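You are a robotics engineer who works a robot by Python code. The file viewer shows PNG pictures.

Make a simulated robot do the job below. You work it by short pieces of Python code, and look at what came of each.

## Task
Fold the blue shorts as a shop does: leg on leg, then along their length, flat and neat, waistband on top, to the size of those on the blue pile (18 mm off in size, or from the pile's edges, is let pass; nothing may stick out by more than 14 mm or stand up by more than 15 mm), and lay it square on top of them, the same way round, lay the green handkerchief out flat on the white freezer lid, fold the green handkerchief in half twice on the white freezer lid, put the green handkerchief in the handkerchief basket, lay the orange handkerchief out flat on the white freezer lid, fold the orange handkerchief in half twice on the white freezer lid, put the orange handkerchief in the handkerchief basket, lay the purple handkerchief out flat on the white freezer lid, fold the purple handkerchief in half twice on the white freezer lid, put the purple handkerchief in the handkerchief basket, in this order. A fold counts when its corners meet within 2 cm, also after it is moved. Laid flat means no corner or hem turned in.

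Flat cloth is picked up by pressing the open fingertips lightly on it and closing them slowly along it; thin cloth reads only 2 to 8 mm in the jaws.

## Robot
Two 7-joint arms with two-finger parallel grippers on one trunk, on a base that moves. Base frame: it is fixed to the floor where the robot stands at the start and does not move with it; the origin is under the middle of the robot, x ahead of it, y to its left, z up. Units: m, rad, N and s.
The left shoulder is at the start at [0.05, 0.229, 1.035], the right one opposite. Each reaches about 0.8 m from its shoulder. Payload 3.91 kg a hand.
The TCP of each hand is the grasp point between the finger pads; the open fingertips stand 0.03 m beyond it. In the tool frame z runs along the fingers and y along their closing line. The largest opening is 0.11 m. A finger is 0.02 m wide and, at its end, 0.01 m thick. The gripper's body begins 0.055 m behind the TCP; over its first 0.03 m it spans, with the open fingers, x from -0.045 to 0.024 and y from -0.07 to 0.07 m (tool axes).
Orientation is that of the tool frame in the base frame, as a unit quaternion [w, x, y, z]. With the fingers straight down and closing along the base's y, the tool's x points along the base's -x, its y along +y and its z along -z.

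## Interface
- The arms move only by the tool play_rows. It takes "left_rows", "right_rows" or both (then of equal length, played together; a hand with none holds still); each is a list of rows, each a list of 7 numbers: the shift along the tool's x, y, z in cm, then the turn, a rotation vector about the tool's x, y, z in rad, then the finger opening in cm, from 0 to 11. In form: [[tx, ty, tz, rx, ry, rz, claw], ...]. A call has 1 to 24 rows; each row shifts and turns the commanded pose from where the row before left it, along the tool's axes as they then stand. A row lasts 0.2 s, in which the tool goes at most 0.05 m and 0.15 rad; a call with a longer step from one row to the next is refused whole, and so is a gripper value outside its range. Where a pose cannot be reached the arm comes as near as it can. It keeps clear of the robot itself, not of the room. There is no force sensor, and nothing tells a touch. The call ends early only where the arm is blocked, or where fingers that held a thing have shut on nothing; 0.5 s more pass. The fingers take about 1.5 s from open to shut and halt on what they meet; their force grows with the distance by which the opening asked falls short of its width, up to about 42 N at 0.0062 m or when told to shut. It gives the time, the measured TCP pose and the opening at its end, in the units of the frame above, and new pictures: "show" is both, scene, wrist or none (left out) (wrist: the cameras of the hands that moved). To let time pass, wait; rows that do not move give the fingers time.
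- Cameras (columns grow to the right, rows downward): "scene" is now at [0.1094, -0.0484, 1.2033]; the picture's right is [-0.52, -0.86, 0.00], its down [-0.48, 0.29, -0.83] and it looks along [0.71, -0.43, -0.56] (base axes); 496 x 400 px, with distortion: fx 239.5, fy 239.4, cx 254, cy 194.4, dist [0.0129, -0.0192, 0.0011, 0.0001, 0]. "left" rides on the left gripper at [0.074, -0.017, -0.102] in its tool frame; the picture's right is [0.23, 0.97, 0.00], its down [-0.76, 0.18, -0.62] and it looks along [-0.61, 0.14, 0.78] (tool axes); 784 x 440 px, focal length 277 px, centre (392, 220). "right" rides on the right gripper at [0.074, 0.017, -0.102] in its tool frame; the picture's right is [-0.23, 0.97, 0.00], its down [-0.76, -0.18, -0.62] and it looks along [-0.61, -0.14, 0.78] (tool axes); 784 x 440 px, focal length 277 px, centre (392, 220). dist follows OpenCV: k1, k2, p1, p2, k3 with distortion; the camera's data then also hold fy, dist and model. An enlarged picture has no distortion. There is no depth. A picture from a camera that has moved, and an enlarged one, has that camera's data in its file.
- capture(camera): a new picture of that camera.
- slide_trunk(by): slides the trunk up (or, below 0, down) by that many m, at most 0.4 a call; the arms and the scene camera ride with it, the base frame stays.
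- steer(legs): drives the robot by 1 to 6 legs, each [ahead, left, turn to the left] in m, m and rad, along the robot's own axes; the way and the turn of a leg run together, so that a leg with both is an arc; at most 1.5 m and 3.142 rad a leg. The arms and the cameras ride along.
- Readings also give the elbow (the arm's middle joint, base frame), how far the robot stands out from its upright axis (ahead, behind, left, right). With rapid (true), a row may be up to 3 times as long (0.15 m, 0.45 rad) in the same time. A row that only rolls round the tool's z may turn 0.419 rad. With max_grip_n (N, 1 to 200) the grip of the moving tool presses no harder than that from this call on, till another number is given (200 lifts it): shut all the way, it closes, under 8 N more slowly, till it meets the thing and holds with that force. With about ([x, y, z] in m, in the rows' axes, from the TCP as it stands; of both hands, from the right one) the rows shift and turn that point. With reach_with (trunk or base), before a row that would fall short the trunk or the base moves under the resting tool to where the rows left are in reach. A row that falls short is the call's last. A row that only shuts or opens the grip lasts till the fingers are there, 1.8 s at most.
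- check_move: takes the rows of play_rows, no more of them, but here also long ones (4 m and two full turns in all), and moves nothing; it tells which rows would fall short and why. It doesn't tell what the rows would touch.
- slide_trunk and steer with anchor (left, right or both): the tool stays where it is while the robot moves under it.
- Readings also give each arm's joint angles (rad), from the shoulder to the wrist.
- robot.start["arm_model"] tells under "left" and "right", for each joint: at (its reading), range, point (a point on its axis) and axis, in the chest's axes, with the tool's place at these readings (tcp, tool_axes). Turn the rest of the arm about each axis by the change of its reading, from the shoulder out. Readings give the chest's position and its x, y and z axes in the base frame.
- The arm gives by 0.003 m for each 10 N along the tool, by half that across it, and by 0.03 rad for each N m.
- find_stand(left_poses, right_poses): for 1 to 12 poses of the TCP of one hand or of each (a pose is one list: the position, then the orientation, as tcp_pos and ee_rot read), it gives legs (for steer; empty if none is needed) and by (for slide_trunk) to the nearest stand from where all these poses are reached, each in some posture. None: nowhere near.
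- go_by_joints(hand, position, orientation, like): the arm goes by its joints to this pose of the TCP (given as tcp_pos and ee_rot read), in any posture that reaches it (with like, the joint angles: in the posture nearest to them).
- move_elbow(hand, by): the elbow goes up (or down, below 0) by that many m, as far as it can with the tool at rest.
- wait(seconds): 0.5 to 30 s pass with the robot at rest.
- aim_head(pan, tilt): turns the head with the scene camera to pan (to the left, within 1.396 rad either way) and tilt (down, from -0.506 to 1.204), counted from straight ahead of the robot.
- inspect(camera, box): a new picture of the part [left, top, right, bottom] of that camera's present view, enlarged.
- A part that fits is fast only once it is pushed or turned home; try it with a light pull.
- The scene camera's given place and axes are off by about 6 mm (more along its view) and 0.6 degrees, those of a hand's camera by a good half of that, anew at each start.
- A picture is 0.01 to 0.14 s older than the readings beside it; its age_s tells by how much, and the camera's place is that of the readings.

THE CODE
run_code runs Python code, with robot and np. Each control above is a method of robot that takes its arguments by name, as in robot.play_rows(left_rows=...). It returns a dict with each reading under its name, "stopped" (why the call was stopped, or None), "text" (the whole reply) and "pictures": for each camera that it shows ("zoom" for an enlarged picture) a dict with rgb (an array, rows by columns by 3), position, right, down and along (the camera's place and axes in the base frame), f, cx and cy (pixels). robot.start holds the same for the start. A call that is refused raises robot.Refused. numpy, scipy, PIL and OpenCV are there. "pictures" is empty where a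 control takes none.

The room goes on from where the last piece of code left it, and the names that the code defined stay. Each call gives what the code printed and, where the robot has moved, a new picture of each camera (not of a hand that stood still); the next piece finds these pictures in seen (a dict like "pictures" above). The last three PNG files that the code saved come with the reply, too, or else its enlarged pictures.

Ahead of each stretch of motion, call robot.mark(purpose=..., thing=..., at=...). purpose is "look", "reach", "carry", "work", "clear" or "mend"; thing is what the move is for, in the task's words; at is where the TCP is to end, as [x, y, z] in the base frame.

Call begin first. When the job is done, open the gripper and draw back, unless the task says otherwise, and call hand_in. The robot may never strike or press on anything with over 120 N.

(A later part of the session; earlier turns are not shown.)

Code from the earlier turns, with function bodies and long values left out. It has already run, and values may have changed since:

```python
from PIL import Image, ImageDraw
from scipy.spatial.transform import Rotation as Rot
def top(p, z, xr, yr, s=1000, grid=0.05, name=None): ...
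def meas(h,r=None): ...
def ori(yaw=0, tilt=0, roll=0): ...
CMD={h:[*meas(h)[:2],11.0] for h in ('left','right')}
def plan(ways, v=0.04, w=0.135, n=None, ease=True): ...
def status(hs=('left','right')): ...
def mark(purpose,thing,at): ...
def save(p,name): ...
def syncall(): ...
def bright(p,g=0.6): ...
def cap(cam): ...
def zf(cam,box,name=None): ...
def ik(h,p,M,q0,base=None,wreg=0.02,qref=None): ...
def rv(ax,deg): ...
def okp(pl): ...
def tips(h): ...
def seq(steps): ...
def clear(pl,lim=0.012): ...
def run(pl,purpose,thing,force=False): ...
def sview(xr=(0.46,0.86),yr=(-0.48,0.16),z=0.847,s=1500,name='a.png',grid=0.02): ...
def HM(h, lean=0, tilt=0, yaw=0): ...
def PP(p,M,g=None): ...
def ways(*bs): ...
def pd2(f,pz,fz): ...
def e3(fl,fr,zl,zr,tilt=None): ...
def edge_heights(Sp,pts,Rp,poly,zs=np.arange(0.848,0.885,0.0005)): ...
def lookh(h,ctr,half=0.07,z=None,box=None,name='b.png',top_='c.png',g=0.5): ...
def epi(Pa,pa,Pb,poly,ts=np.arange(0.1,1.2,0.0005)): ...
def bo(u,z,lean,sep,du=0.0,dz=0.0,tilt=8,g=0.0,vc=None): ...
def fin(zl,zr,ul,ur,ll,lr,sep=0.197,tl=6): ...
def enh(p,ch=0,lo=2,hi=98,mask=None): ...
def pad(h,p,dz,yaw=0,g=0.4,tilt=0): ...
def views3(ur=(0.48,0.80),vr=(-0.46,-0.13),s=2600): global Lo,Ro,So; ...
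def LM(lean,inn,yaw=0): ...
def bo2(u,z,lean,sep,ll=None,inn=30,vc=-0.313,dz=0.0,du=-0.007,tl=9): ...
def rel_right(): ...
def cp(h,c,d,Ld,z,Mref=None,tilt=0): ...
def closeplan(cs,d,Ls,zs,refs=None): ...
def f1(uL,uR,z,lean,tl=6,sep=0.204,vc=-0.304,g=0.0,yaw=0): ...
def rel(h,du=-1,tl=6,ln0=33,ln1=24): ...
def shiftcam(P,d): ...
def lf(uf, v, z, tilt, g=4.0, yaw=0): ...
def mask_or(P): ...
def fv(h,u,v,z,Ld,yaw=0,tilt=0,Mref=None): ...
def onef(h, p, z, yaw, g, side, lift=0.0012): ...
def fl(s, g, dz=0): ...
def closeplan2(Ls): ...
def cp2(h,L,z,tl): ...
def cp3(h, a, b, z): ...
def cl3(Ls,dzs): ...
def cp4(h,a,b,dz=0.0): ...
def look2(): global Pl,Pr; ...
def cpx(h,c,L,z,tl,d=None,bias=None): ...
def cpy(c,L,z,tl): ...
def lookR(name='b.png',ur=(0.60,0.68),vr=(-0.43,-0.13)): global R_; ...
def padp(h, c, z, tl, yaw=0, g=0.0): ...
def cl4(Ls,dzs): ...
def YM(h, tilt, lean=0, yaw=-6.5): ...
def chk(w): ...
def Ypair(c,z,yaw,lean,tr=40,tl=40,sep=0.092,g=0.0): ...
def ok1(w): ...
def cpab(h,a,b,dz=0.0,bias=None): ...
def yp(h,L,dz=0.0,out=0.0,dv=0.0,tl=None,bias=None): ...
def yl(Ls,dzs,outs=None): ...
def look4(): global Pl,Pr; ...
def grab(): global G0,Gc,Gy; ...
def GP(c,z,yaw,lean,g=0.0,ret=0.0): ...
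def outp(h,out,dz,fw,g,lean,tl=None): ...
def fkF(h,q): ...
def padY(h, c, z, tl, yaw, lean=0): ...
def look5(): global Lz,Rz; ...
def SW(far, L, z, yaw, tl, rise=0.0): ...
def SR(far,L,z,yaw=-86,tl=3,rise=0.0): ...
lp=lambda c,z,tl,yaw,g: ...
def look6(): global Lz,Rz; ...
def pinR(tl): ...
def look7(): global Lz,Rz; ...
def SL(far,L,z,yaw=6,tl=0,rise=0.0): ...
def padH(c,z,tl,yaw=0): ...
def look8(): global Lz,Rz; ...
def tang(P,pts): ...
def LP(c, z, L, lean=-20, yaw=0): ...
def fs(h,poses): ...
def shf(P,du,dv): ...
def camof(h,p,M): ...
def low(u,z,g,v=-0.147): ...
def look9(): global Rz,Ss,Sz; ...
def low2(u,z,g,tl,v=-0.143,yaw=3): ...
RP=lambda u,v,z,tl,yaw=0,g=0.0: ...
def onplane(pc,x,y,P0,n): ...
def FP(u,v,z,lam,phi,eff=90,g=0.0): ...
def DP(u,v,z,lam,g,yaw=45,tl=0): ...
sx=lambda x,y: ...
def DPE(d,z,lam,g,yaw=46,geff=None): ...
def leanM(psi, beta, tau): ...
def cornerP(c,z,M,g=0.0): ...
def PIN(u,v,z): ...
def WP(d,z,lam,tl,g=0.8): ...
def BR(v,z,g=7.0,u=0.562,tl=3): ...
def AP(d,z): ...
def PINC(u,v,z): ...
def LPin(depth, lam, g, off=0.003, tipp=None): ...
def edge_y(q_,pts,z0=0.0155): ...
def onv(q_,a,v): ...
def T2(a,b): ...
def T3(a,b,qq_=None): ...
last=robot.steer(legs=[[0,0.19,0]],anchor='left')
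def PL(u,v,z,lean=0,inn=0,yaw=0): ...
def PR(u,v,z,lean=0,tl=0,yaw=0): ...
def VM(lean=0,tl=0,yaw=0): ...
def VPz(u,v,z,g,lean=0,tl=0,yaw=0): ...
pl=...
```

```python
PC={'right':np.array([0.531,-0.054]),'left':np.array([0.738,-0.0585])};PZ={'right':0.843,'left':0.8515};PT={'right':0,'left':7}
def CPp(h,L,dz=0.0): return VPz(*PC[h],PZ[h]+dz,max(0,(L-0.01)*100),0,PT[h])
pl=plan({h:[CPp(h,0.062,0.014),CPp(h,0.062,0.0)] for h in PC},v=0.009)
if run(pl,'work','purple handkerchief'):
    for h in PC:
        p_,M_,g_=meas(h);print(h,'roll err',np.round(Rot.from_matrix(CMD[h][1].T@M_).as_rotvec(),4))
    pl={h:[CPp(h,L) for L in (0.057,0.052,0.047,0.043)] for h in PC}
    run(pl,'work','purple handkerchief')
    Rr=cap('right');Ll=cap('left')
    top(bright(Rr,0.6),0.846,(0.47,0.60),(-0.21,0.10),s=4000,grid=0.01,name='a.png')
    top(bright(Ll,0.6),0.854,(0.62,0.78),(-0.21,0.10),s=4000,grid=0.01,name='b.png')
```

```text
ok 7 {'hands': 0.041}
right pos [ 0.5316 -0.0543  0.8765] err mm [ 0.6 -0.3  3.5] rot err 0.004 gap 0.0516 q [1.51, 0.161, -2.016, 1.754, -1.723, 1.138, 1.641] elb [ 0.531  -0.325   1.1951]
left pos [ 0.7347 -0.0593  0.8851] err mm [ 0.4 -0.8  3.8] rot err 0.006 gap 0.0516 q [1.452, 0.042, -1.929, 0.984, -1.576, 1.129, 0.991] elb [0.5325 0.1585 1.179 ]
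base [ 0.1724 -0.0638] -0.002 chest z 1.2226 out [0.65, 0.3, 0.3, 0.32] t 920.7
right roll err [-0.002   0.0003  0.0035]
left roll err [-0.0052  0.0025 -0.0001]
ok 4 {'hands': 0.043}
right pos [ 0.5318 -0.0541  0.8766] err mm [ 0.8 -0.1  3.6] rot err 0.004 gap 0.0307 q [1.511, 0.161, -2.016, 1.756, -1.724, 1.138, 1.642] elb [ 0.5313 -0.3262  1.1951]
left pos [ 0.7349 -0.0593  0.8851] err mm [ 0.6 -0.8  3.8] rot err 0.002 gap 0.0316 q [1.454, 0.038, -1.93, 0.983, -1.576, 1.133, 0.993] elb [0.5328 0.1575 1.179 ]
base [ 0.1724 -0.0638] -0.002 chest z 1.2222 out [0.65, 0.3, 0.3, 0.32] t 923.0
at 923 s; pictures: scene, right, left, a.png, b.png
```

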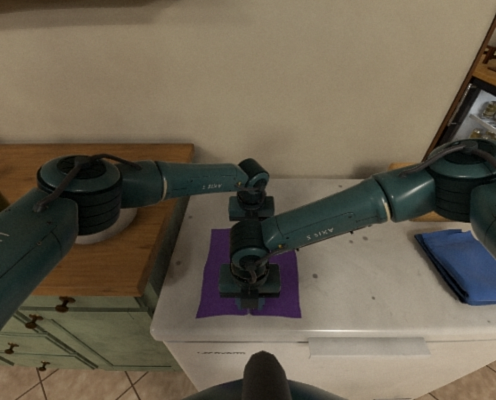

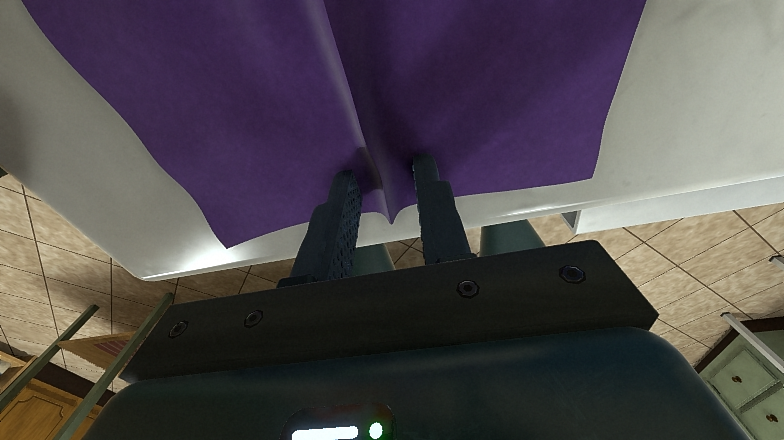

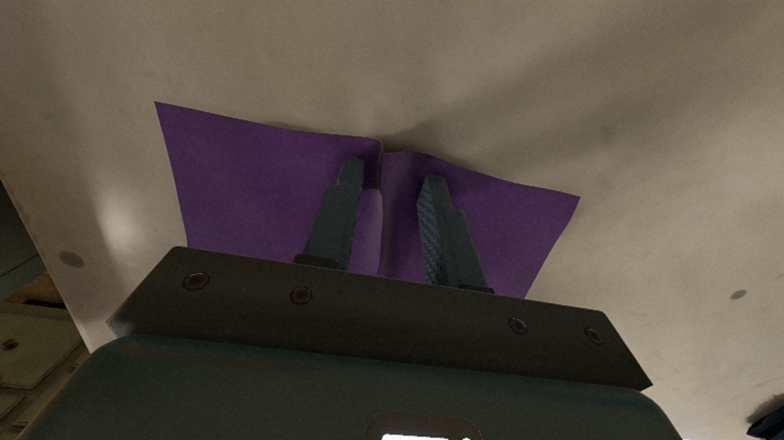

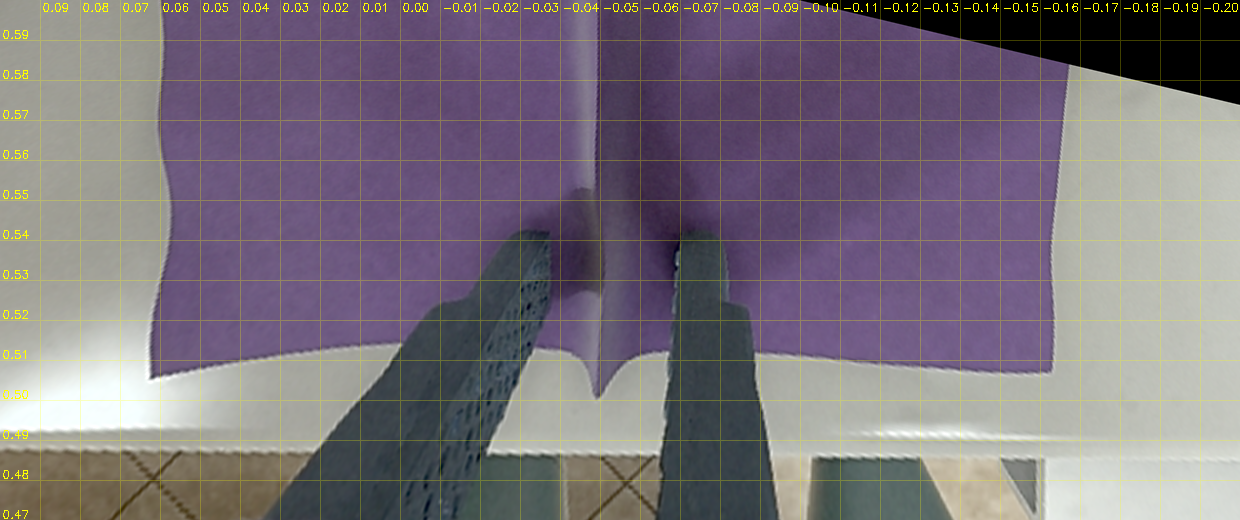

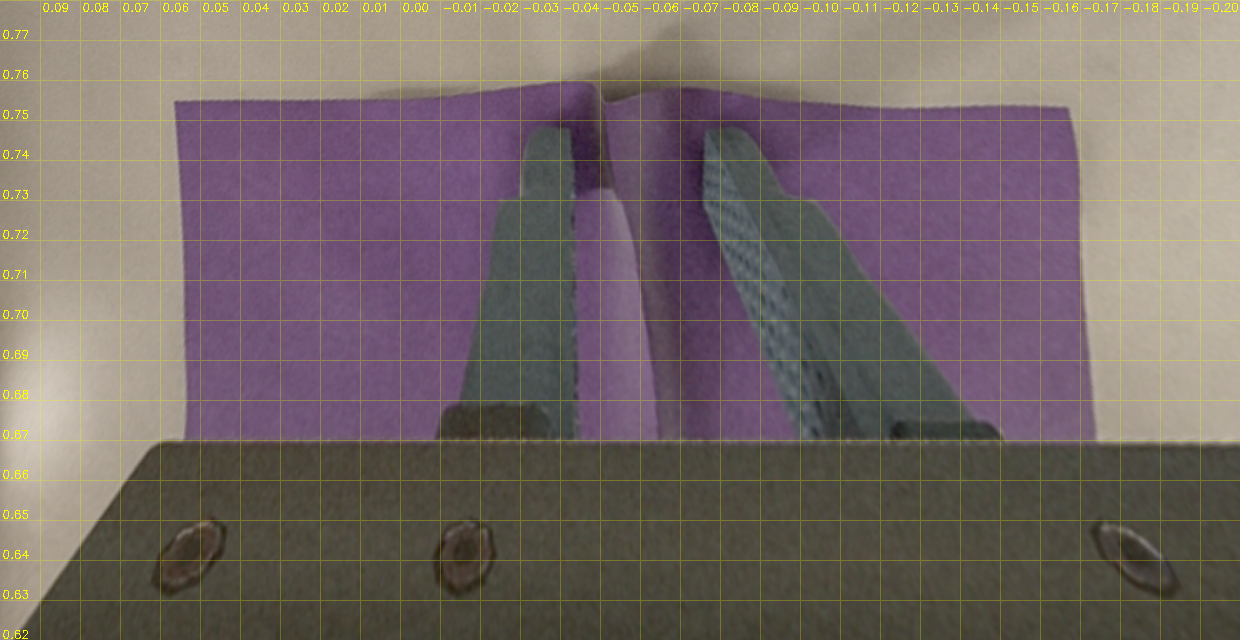

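```python
pl={h:[CPp(h,L,dz) for L,dz in [(0.038,0),(0.033,0),(0.028,0.0005),(0.024,0.0015),(0.02,0.003),(0.016,0.0045),(0.01,0.005),(0.01,0.005)]] for h in PC}
run(pl,'work','purple handkerchief')
Rr=cap('right');Ll=cap('left')
top(bright(Rr,0.6),0.846,(0.47,0.60),(-0.21,0.10),s=4000,grid=0.01,name='a.png')
top(bright(Ll,0.6),0.854,(0.62,0.78),(-0.21,0.10),s=4000,grid=0.01,name='b.png')
```

```text
ok 8 {'hands': 0.043}
right pos [ 0.5321 -0.054   0.8784] err mm [1.1 0.  0.4] rot err 0.006 gap 0.002 q [1.515, 0.162, -2.011, 1.758, -1.717, 1.143, 1.639] elb [ 0.5311 -0.3262  1.1959]
left pos [ 0.7346 -0.0591  0.8865] err mm [ 0.2 -0.6  0.2] rot err 0.002 gap 0.002 q [1.457, 0.042, -1.93, 0.991, -1.578, 1.138, 1.0] elb [0.5325 0.1583 1.18  ]
base [ 0.1724 -0.0638] -0.002 chest z 1.222 out [0.65, 0.3, 0.3, 0.32] t 925.8
at 926 s; pictures: scene, right, left, a.png, b.png
```

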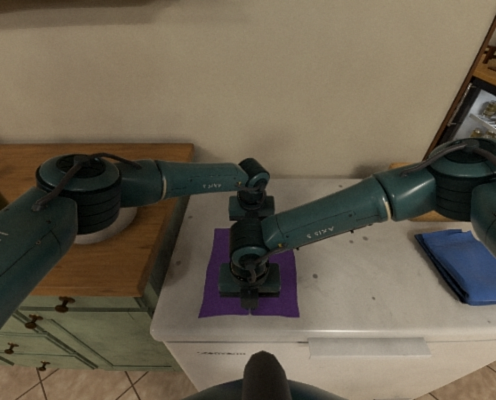

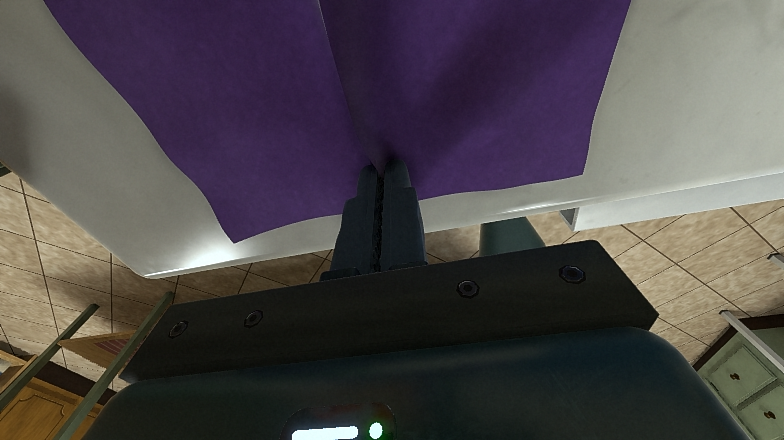

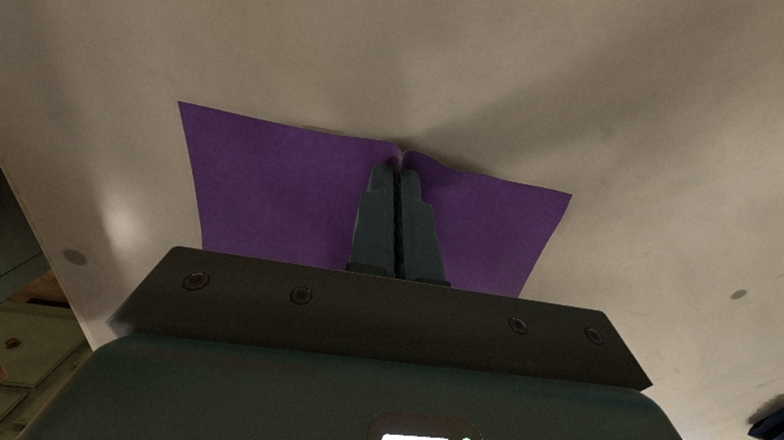

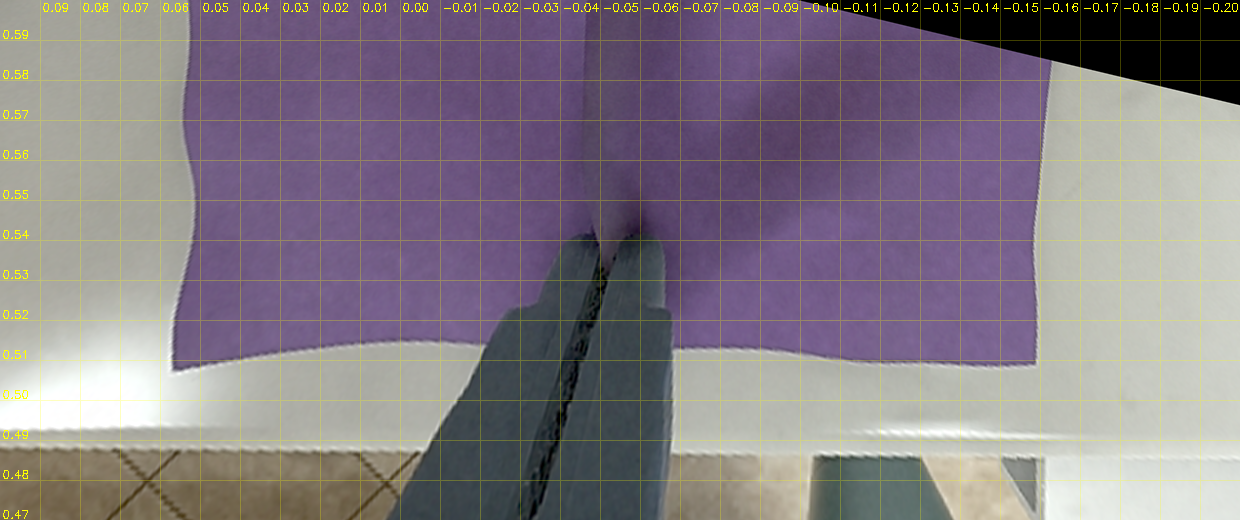

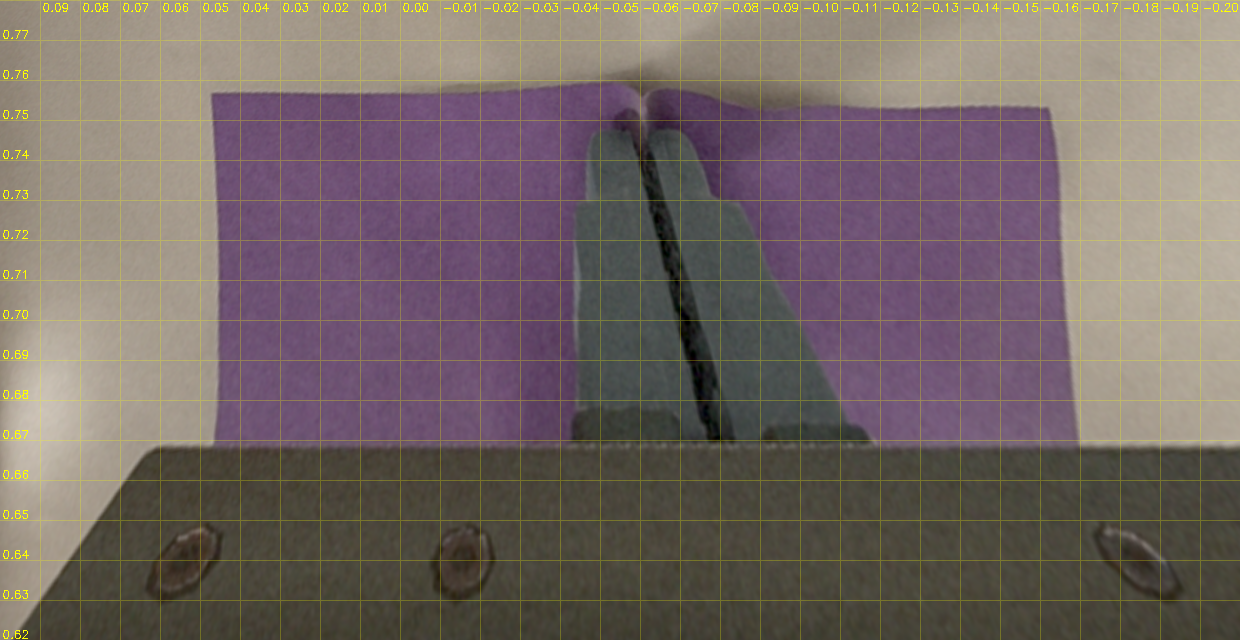

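```python
def F1(v,z,lean,du=0.0,g=0.0,dv=-0.003):
    return {'right':VPz(0.532+du,v,z,g,lean,0),'left':VPz(0.738+du,v+dv,z+0.0085,g,lean,7)}
def F1(v,z,lean,du=0.0,g=0.0,dv=-0.003):
    return {'right':VPz(0.532+du,v,z,g,lean,0),'left':VPz(0.738+du,v+dv,z+0.0085,g,lean,7)}
V0=-0.20
lift=ways(F1(-0.054,0.885,0,0,dv=-0.0045),F1(-0.062,0.93,2,-0.003,dv=-0.004),F1(-0.11,0.968,8,-0.008),F1(V0,0.972,16,-0.010))
lay=ways(F1(V0+0.004,0.955,18,-0.01),F1(V0+0.03,0.945,20,-0.01),F1(V0+0.06,0.924,24,-0.01),F1(V0+0.10,0.892,28,-0.01),F1(V0+0.124,0.868,31,-0.01),F1(V0+0.133,0.856,32,-0.01),F1(V0+0.155,0.864,27,-0.01))
pl=seq([(lift,dict(v=0.02,w=0.08)),(lay,dict(v=0.016,w=0.08))]);print(okp(pl),clear(pl))
for h in ('right','left'):
    qq=np.array(last[h+'_joint angles'])
    for w in lift[h][2:]+lay[h]:
        qq,e1,e2_,el=ik(h,w[0],w[1],qq);print(h,round(e1*1000,1),np.round(qq,2))
```

```text
ok {'hands': 0.041}
right 0.0 [ 1.78  0.3  -1.89  1.97 -1.48  1.4   1.62]
right 0.0 [ 1.84  0.48 -1.99  2.1  -1.5   1.48  1.56]
right 0.0 [ 1.81  0.42 -2.02  2.07 -1.53  1.48  1.59]
right 0.0 [ 1.77  0.3  -2.01  1.99 -1.52  1.5   1.63]
right 0.0 [ 1.71  0.14 -2.03  1.86 -1.51  1.53  1.67]
right 0.0 [ 1.62 -0.05 -2.06  1.66 -1.51  1.57  1.67]
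right 0.0 [ 1.54 -0.17 -2.09  1.49 -1.51  1.59  1.65]
right 0.0 [ 1.51 -0.22 -2.11  1.42 -1.51  1.6   1.63]
right 0.0 [ 1.52 -0.21 -2.06  1.43 -1.52  1.56  1.64]
left 0.0 [ 1.63  0.06 -1.78  1.11 -1.46  1.23  1.06]
left 0.0 [ 1.58 -0.14 -1.72  0.89 -1.43  1.16  1.03]
left 0.0 [ 1.54 -0.1  -1.72  0.93 -1.44  1.1   1.03]
left 0.0 [ 1.53  0.01 -1.73  1.05 -1.46  1.05  1.04]
left 0.0 [ 1.47  0.14 -1.72  1.16 -1.47  0.96  1.01]
left 0.0 [ 1.39  0.28 -1.71  1.24 -1.46  0.87  0.92]
left 0.0 [ 1.32  0.35 -1.69  1.25 -1.44  0.81  0.82]
left 0.0 [ 1.29  0.38 -1.69  1.24 -1.42  0.78  0.77]
left 0.0 [ 1.35  0.4  -1.72  1.28 -1.46  0.84  0.83]
at 926 s; pictures: scene
```

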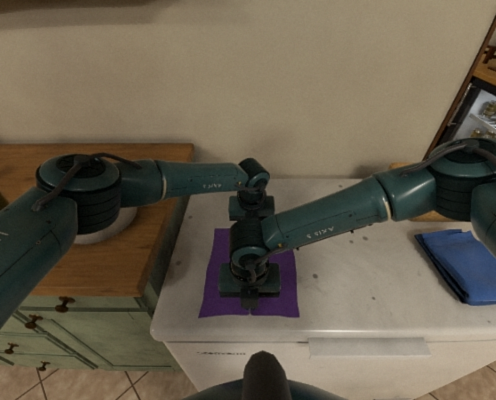

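```python
pl=plan(lift,v=0.02,w=0.08)
if run(pl,'work','purple handkerchief'):
    qRa=zf('right',[250,20,560,260]);save(bright(qRa,0.55),'a.png')
    qLa=zf('left',[230,10,560,260]);save(bright(qLa,0.5),'b.png')
    p=zf('scene',[270,215,370,325]);save(bright(p,0.55),'c.png')
```

```text
ok 12 {'hands': 0.042}
right pos [ 0.5227 -0.1924  1.001 ] err mm [ 0.7 -0.7  0.2] rot err 0.004 gap 0.002 q [1.859, 0.475, -2.002, 2.101, -1.497, 1.468, 1.555] elb [ 0.4971 -0.4192  1.2939]
left pos [ 0.7244 -0.1942  1.0095] err mm [0.1 0.6 0.4] rot err 0.004 gap 0.002 q [1.576, -0.134, -1.709, 0.892, -1.436, 1.161, 1.031] elb [0.5296 0.1032 1.2201]
base [ 0.1724 -0.0637] -0.002 chest z 1.2209 out [0.64, 0.3, 0.3, 0.42] t 928.8
at 930 s; pictures: scene, right, left, a.png, b.png, c.png
```

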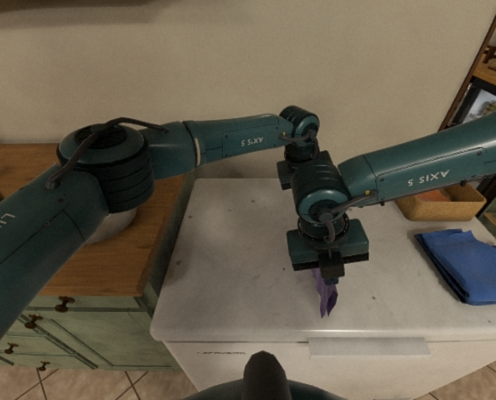

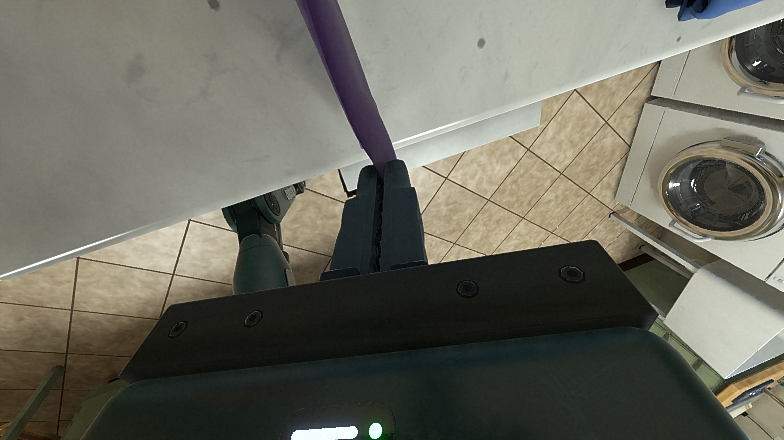

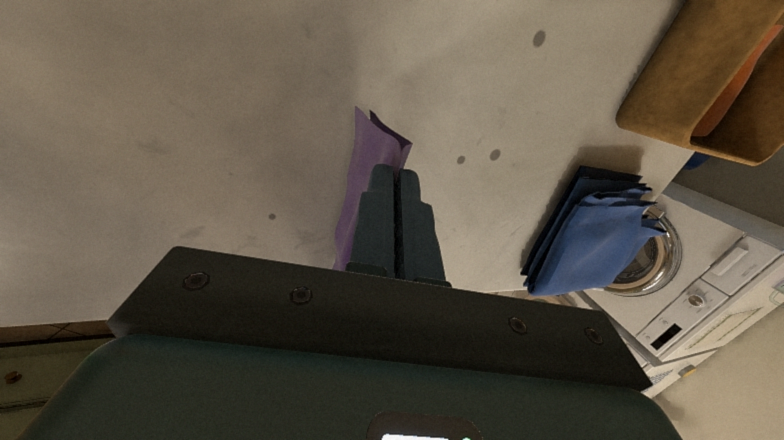

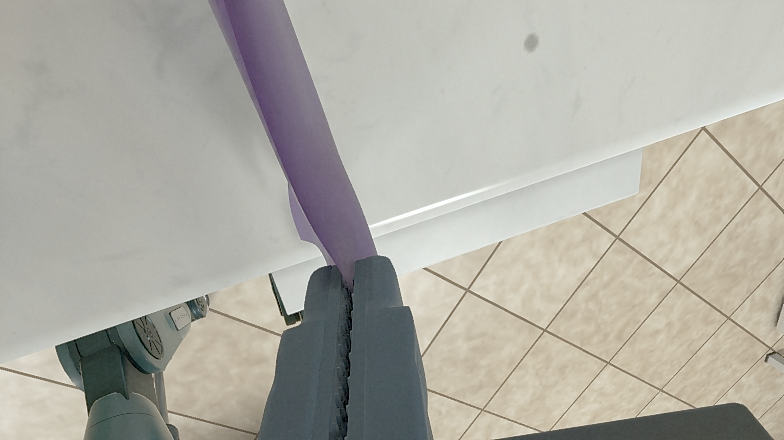

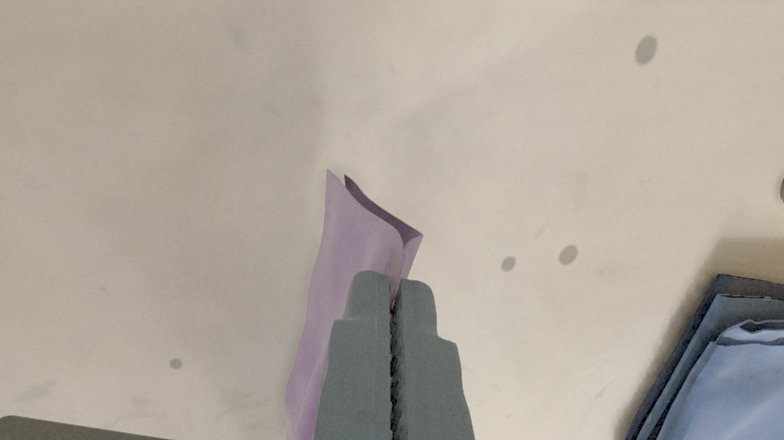

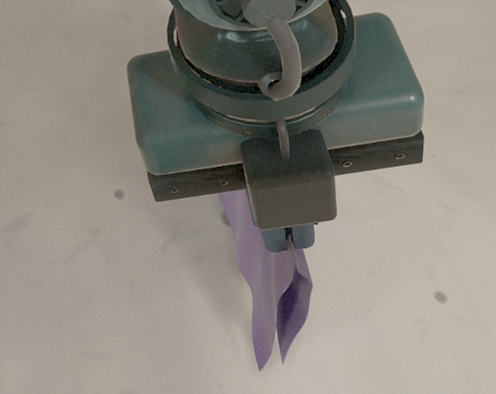

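```python
lay1=ways(F1(V0+0.004,0.954,18,-0.01),F1(V0+0.03,0.944,20,-0.01),F1(V0+0.06,0.924,24,-0.01),F1(V0+0.085,0.905,26,-0.01))
pl=plan(lay1,v=0.012,w=0.08)
if run(pl,'work','purple handkerchief'):
    qLa=zf('left',[330,10,660,260]);save(bright(qLa,0.5),'b.png')
    p=zf('scene',[255,245,350,330]);save(bright(p,0.55),'c.png')
```

```text
ok 10 {'hands': 0.041}
right pos [ 0.5226 -0.1025  0.9324] err mm [ 0.6 -0.7  0.4] rot err 0.004 gap 0.002 q [1.665, 0.033, -2.046, 1.747, -1.504, 1.539, 1.67] elb [ 0.5332 -0.2862  1.241 ]
left pos [ 0.7246 -0.1049  0.9399] err mm [ 0.2  0.1 -0.4] rot err 0.004 gap 0.002 q [1.428, 0.229, -1.714, 1.216, -1.485, 0.913, 0.969] elb [0.5275 0.2151 1.174 ]
base [ 0.1724 -0.0638] -0.002 chest z 1.2209 out [0.64, 0.3, 0.35, 0.3] t 933.2
at 933 s; pictures: scene, right, left, b.png, c.png
```

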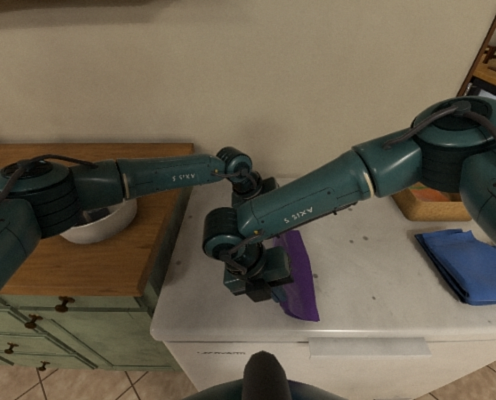

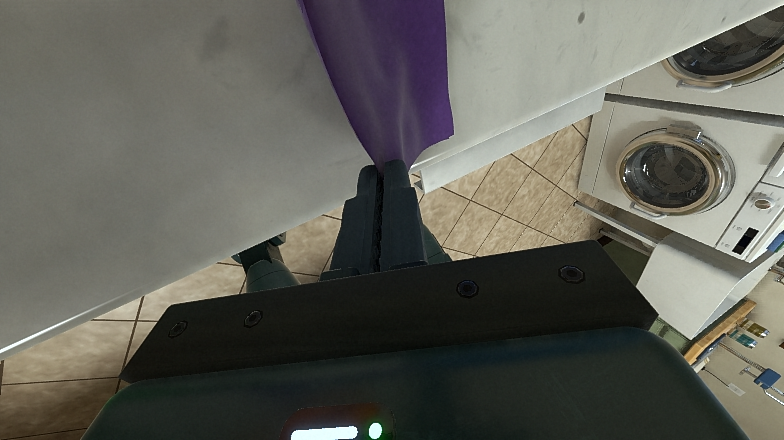

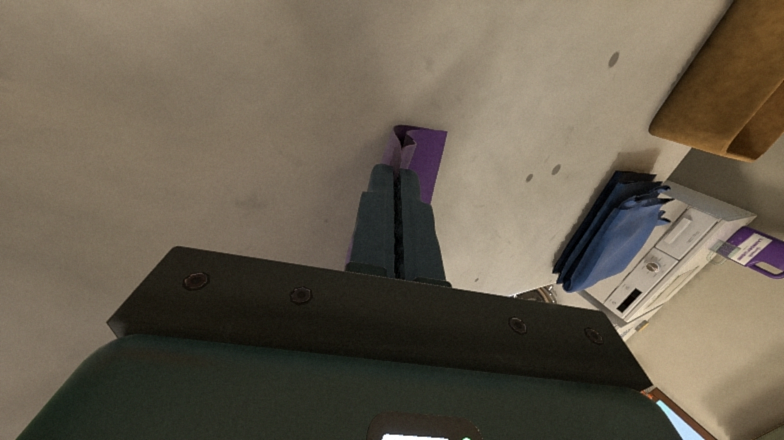

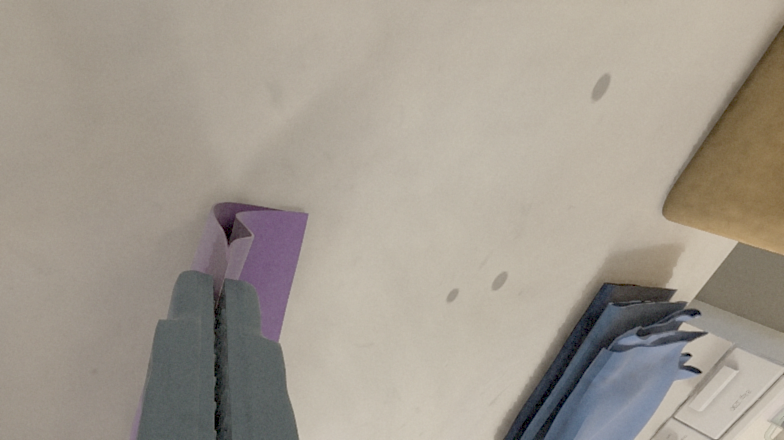

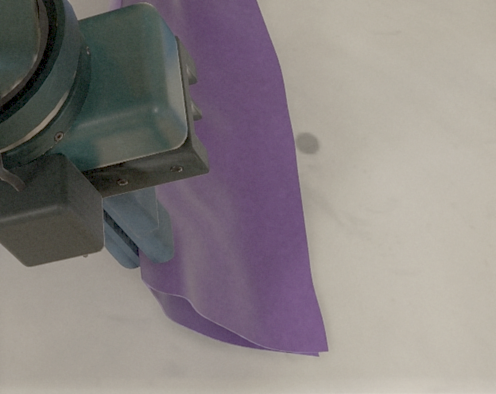

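```python
VE=V0+0.133
lay2=ways(F1(V0+0.105,0.888,29,-0.01),F1(V0+0.124,0.868,31,-0.01),F1(VE,0.8565,32,-0.01))
op=F1(VE-0.002,0.8565,32,-0.01,g=0.9)
out=ways(F1(VE+0.006,0.858,30,-0.01,g=1.2),F1(VE+0.016,0.86,27,-0.01,g=1.2),F1(VE+0.026,0.867,23,-0.01,g=1.2),F1(VE+0.03,0.90,10,-0.01,g=2.0))
pl=seq([(lay2,dict(v=0.011,w=0.08)),({h:[op[h]] for h in op},dict(raw=True)),(out,dict(v=0.010,w=0.08))])
if run(pl,'work','purple handkerchief'):
    Rr=cap('right');Ll=cap('left')
    top(bright(Rr,0.6),0.847,(0.47,0.61),(-0.21,-0.02),s=5000,grid=0.01,name='a.png')
    top(bright(Ll,0.6),0.855,(0.62,0.77),(-0.21,-0.02),s=5000,grid=0.01,name='b.png')
    p=sview((0.47,0.78),(-0.22,-0.0),z=0.847,s=3000,name='c.png')
```

```text
ok 15 {'hands': 0.041}
right pos [ 0.5227 -0.0315  0.9303] err mm [0.7 0.3 0.8] rot err 0.003 gap 0.0203 q [1.609, 0.012, -1.943, 1.702, -1.56, 1.372, 1.672] elb [ 0.5338 -0.2786  1.2271]
left pos [ 0.7247 -0.0348  0.9384] err mm [0.4 0.  0.6] rot err 0.004 gap 0.0203 q [1.527, 0.276, -1.831, 1.272, -1.545, 1.087, 1.014] elb [0.5287 0.23   1.204 ]
base [ 0.1724 -0.0638] -0.002 chest z 1.2219 out [0.64, 0.3, 0.36, 0.3] t 936.6
at 937 s; pictures: scene, right, left, a.png, b.png, c.png
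```

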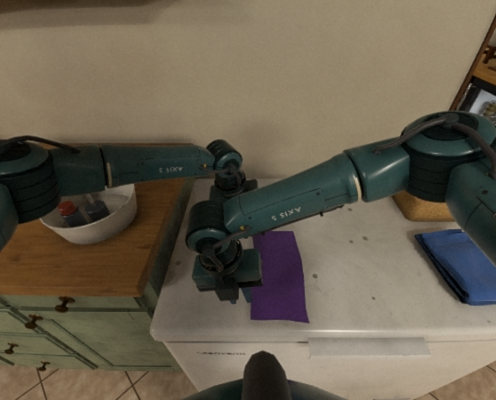

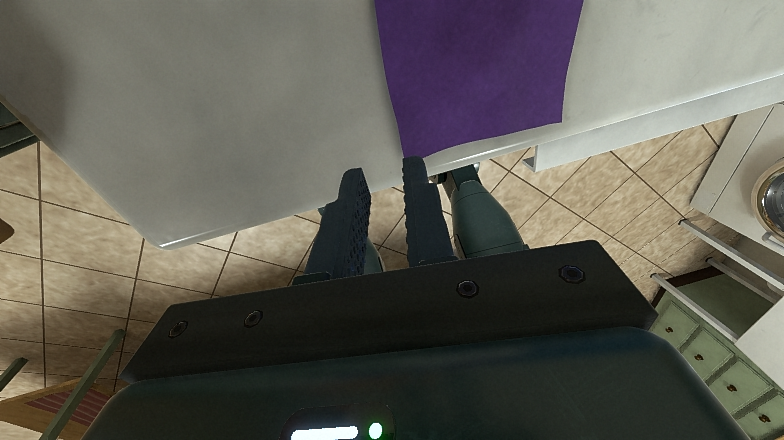

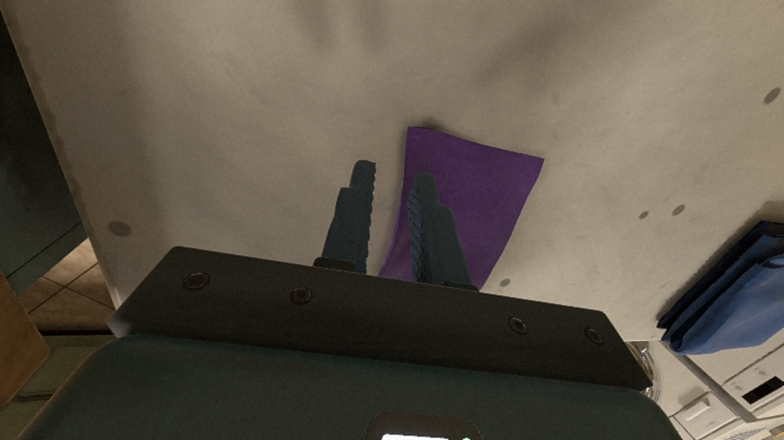

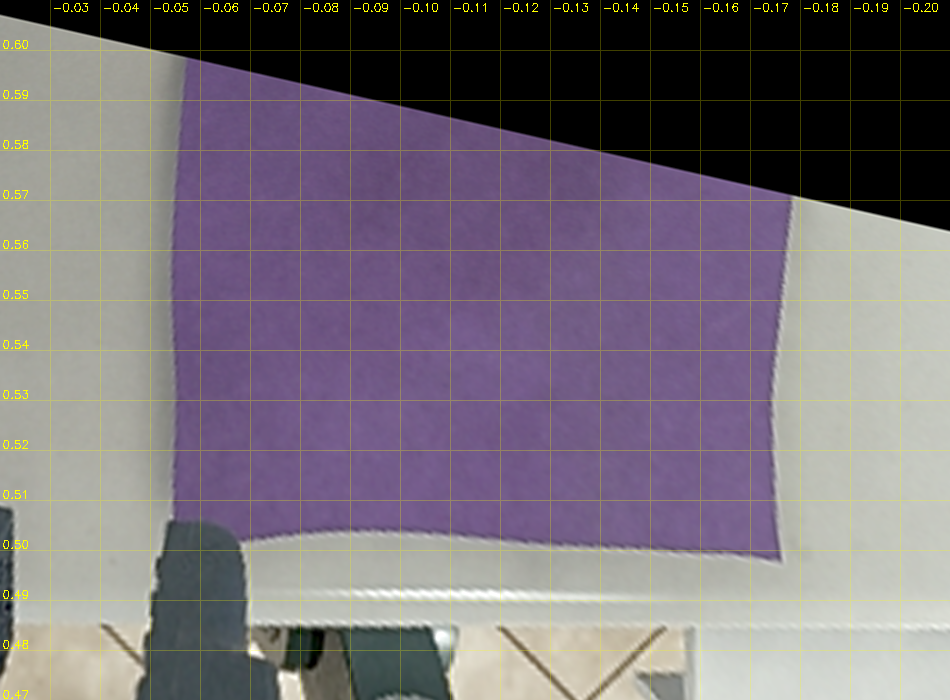

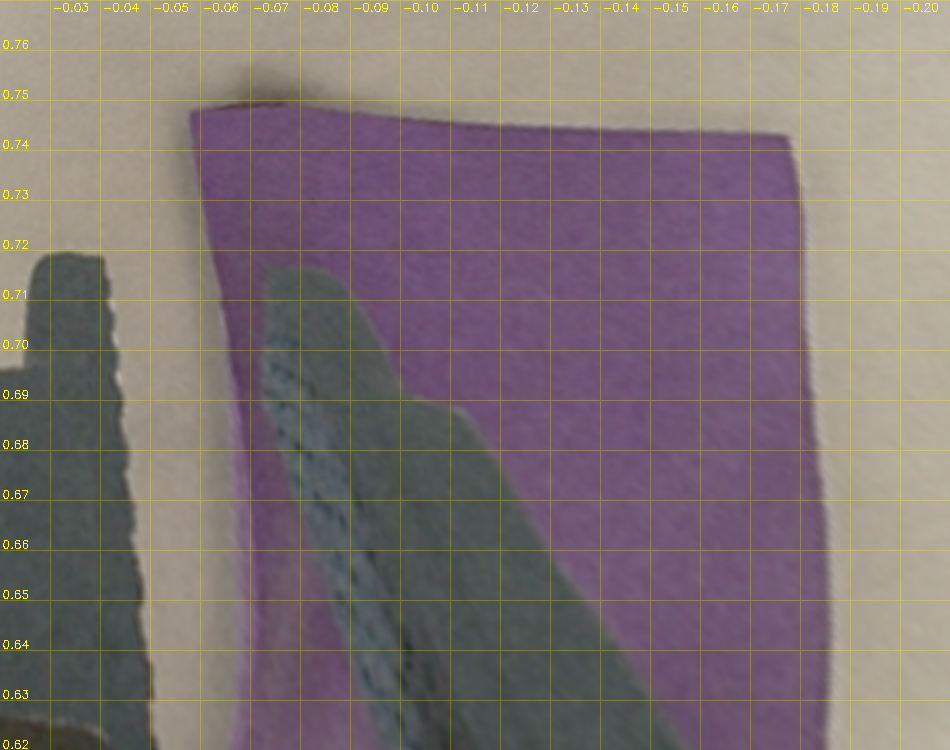

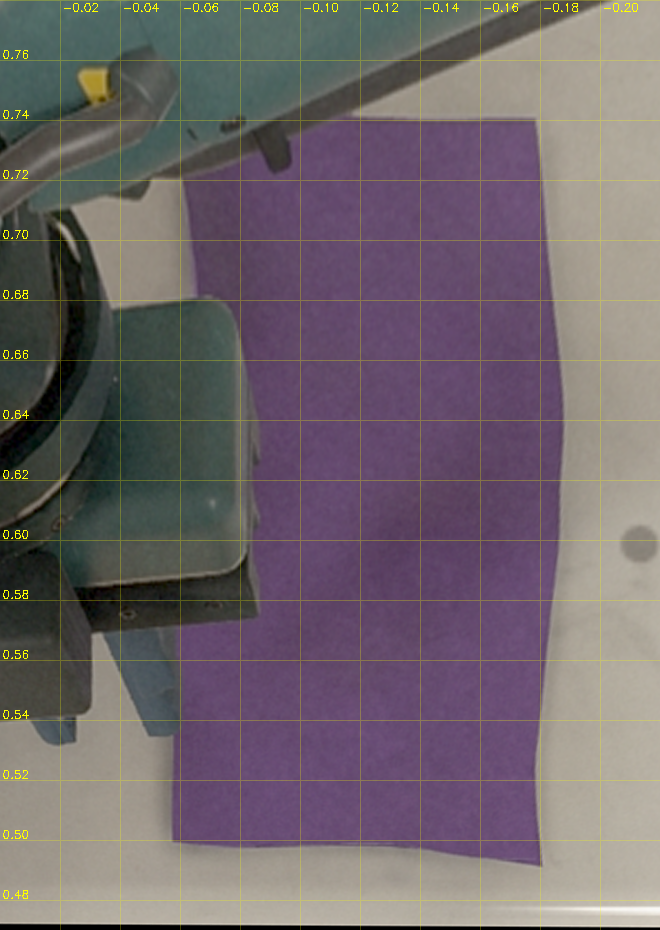

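```python
def avgz(cam,box,n=5):
    ims=[]
    for i in range(n):
        z=zf(cam,box);ims.append(z['rgb'].astype(float))
    z=dict(z);z['rgb']=np.mean(ims,0).astype(np.uint8);return z
qa=avgz('left',[460,125,590,198]);save(bright(qa,0.5),'a.png')
qb=avgz('right',[480,85,610,158]);save(bright(qb,0.5),'b.png')
z=avgz('scene',[255,265,338,332]);Image.fromarray(bright(z,0.5)['rgb'][260:380,0:380]).resize((1520,480),Image.LANCZOS).save('c.png')
```

```text
at 937 s; pictures: a.png, b.png, c.png
```

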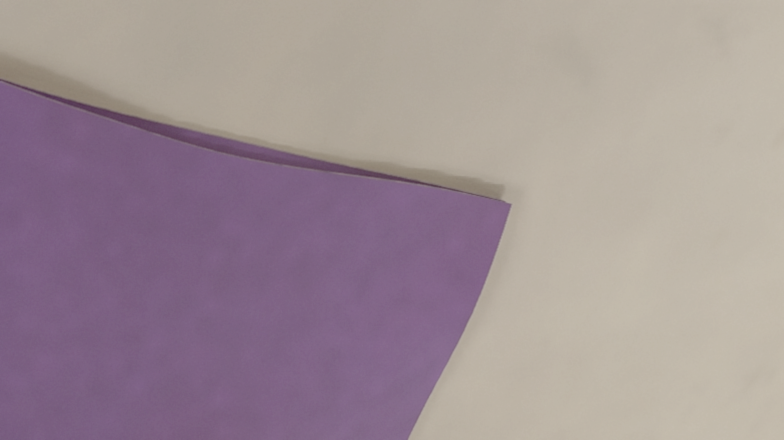

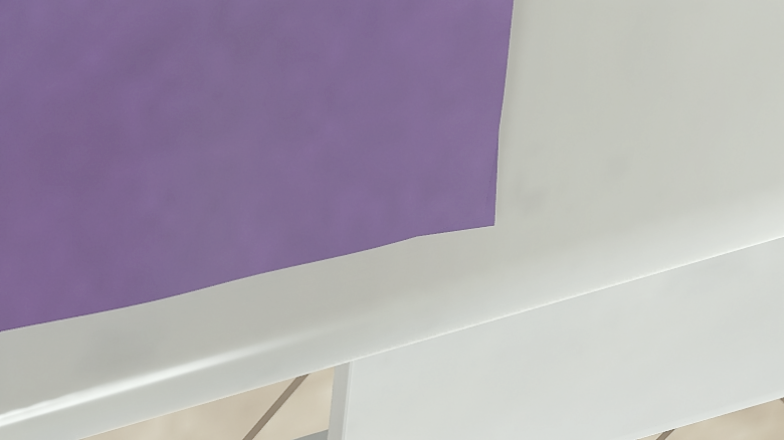

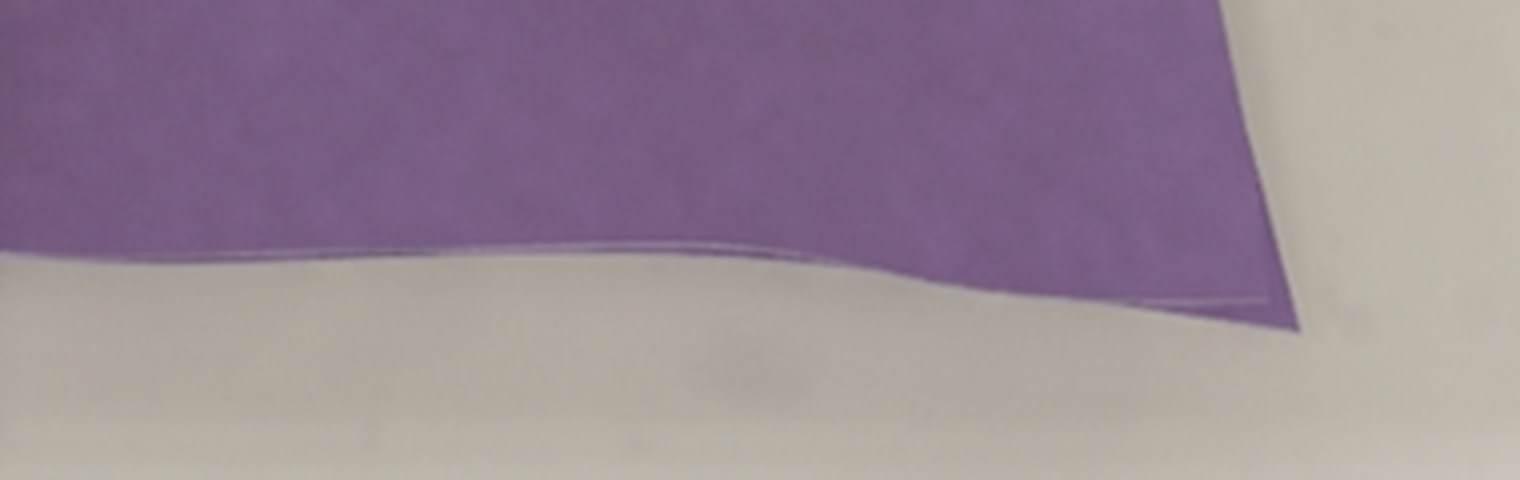

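```python
mark('reach','purple handkerchief',(0.42,-0.15,0.93))
last=robot.steer(legs=[[-0.106,-0.116,0]]);print(last['stopped']);syncall();status()
VP=-0.103
pl=plan({'right':[PP((0.435,-0.13,0.90),HM('right',18,0,-50),3.5),low2(0.445,0.868,5.2,46,-0.112,-14),low2(0.452,0.835,6,64,VP,0),low2(0.460,0.806,6.4,70,VP)],
         'left':[LP((0.60,-0.14),0.90,0.04,-2,0),LP((0.58,-0.13),0.89,0.05,-6,0),LP((0.57,-0.124),0.878,0.06,-10,0),LP((0.567,-0.123),0.866,0.06,-10,0)]},v=0.028,w=0.13)
print(okp(pl),clear(pl),len(pl['left']))
```

```text
None
left pos [ 0.6179 -0.1518  0.9383] err mm [0. 0. 0.] rot err 0.0 gap 0.0203 q [1.525, 0.276, -1.829, 1.271, -1.543, 1.087, 1.011] elb [0.4213 0.1129 1.203 ]
right pos [ 0.4162 -0.1489  0.9304] err mm [0. 0. 0.] rot err 0.0 gap 0.0203 q [1.609, 0.012, -1.943, 1.7, -1.56, 1.372, 1.67] elb [ 0.4263 -0.3957  1.2269]
base [ 0.0688 -0.1808] -0.007 chest z 1.2219 out [0.64, 0.3, 0.36, 0.3] t 938.5
ok {'hands': 0.036} 16
at 939 s; pictures: scene, right, left
```

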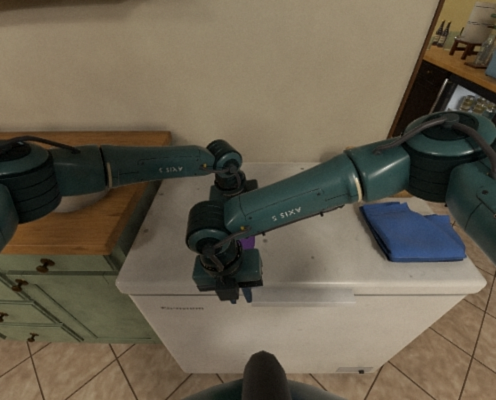

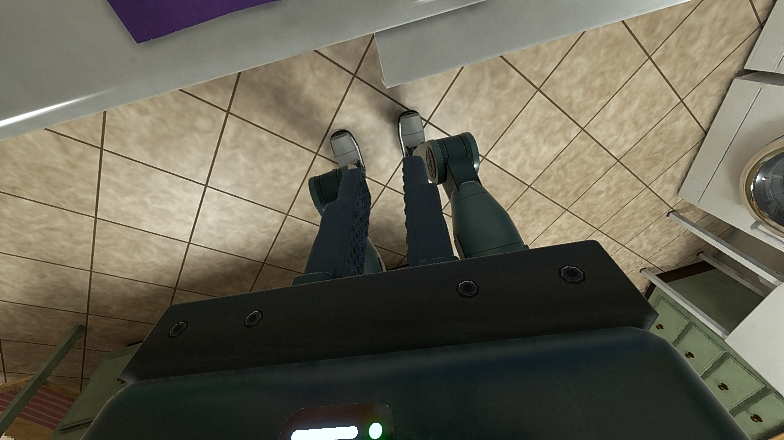

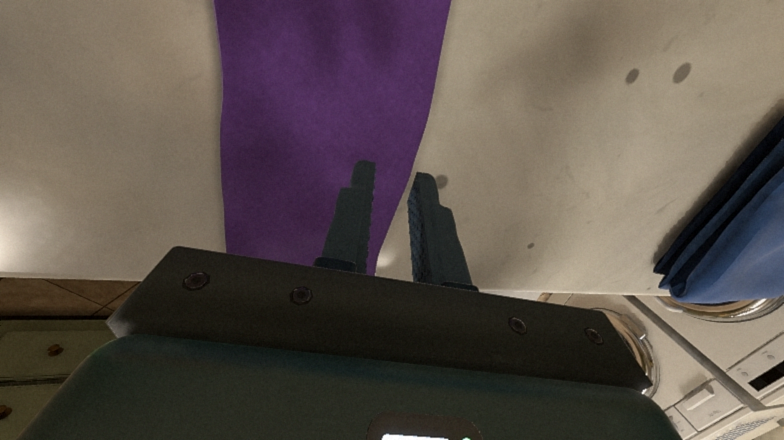

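```python
if run(pl,'reach','purple handkerchief'):
    pl=seq([({'left':[LP((0.566,-0.124),0.858,0.06,-10),LP((0.566,-0.124),0.8522,0.06,-10)]},dict(v=0.006)),
            ({'left':[LP((0.511,-0.103),0.8522,0.06,-10)]},dict(v=0.007))])
    if run(pl,'work','purple handkerchief'):
        qR31=zf('right',[220,20,600,300]);save(bright(qR31,0.6),'a.png')
        pS31=zf('scene',[185,215,295,302]);save(bright(pS31,0.55),'b.png')
```

```text
ok 16 {'hands': 0.036}
right pos [ 0.4422 -0.1041  0.8464] err mm [-0.6  0.3  0.1] rot err 0.003 gap 0.0644 q [1.276, -0.365, -2.489, 1.599, -2.855, 1.742, 0.939] elb [ 0.3845 -0.2884  1.1242]
left pos [ 0.5628 -0.1227  0.8972] err mm [-0.5  0.3  0.1] rot err 0.003 gap 0.051 q [1.468, 0.234, -1.876, 1.197, -1.398, 1.33, 0.937] elb [0.4222 0.101  1.1839]
base [ 0.0684 -0.1811] -0.007 chest z 1.2218 out [0.62, 0.3, 0.35, 0.3] t 942.4
ok 12 {'hands': 0.037}
left pos [ 0.5071 -0.1029  0.8853] err mm [-0.3  0.1  2. ] rot err 0.009 gap 0.0481 q [1.473, 0.38, -1.915, 1.508, -1.475, 1.251, 1.103] elb [0.4111 0.1456 1.186 ]
base [ 0.0685 -0.1812] -0.007 chest z 1.2218 out [0.56, 0.3, 0.4, 0.3] t 945.4
at 946 s; pictures: scene, right, left, a.png, b.png
```

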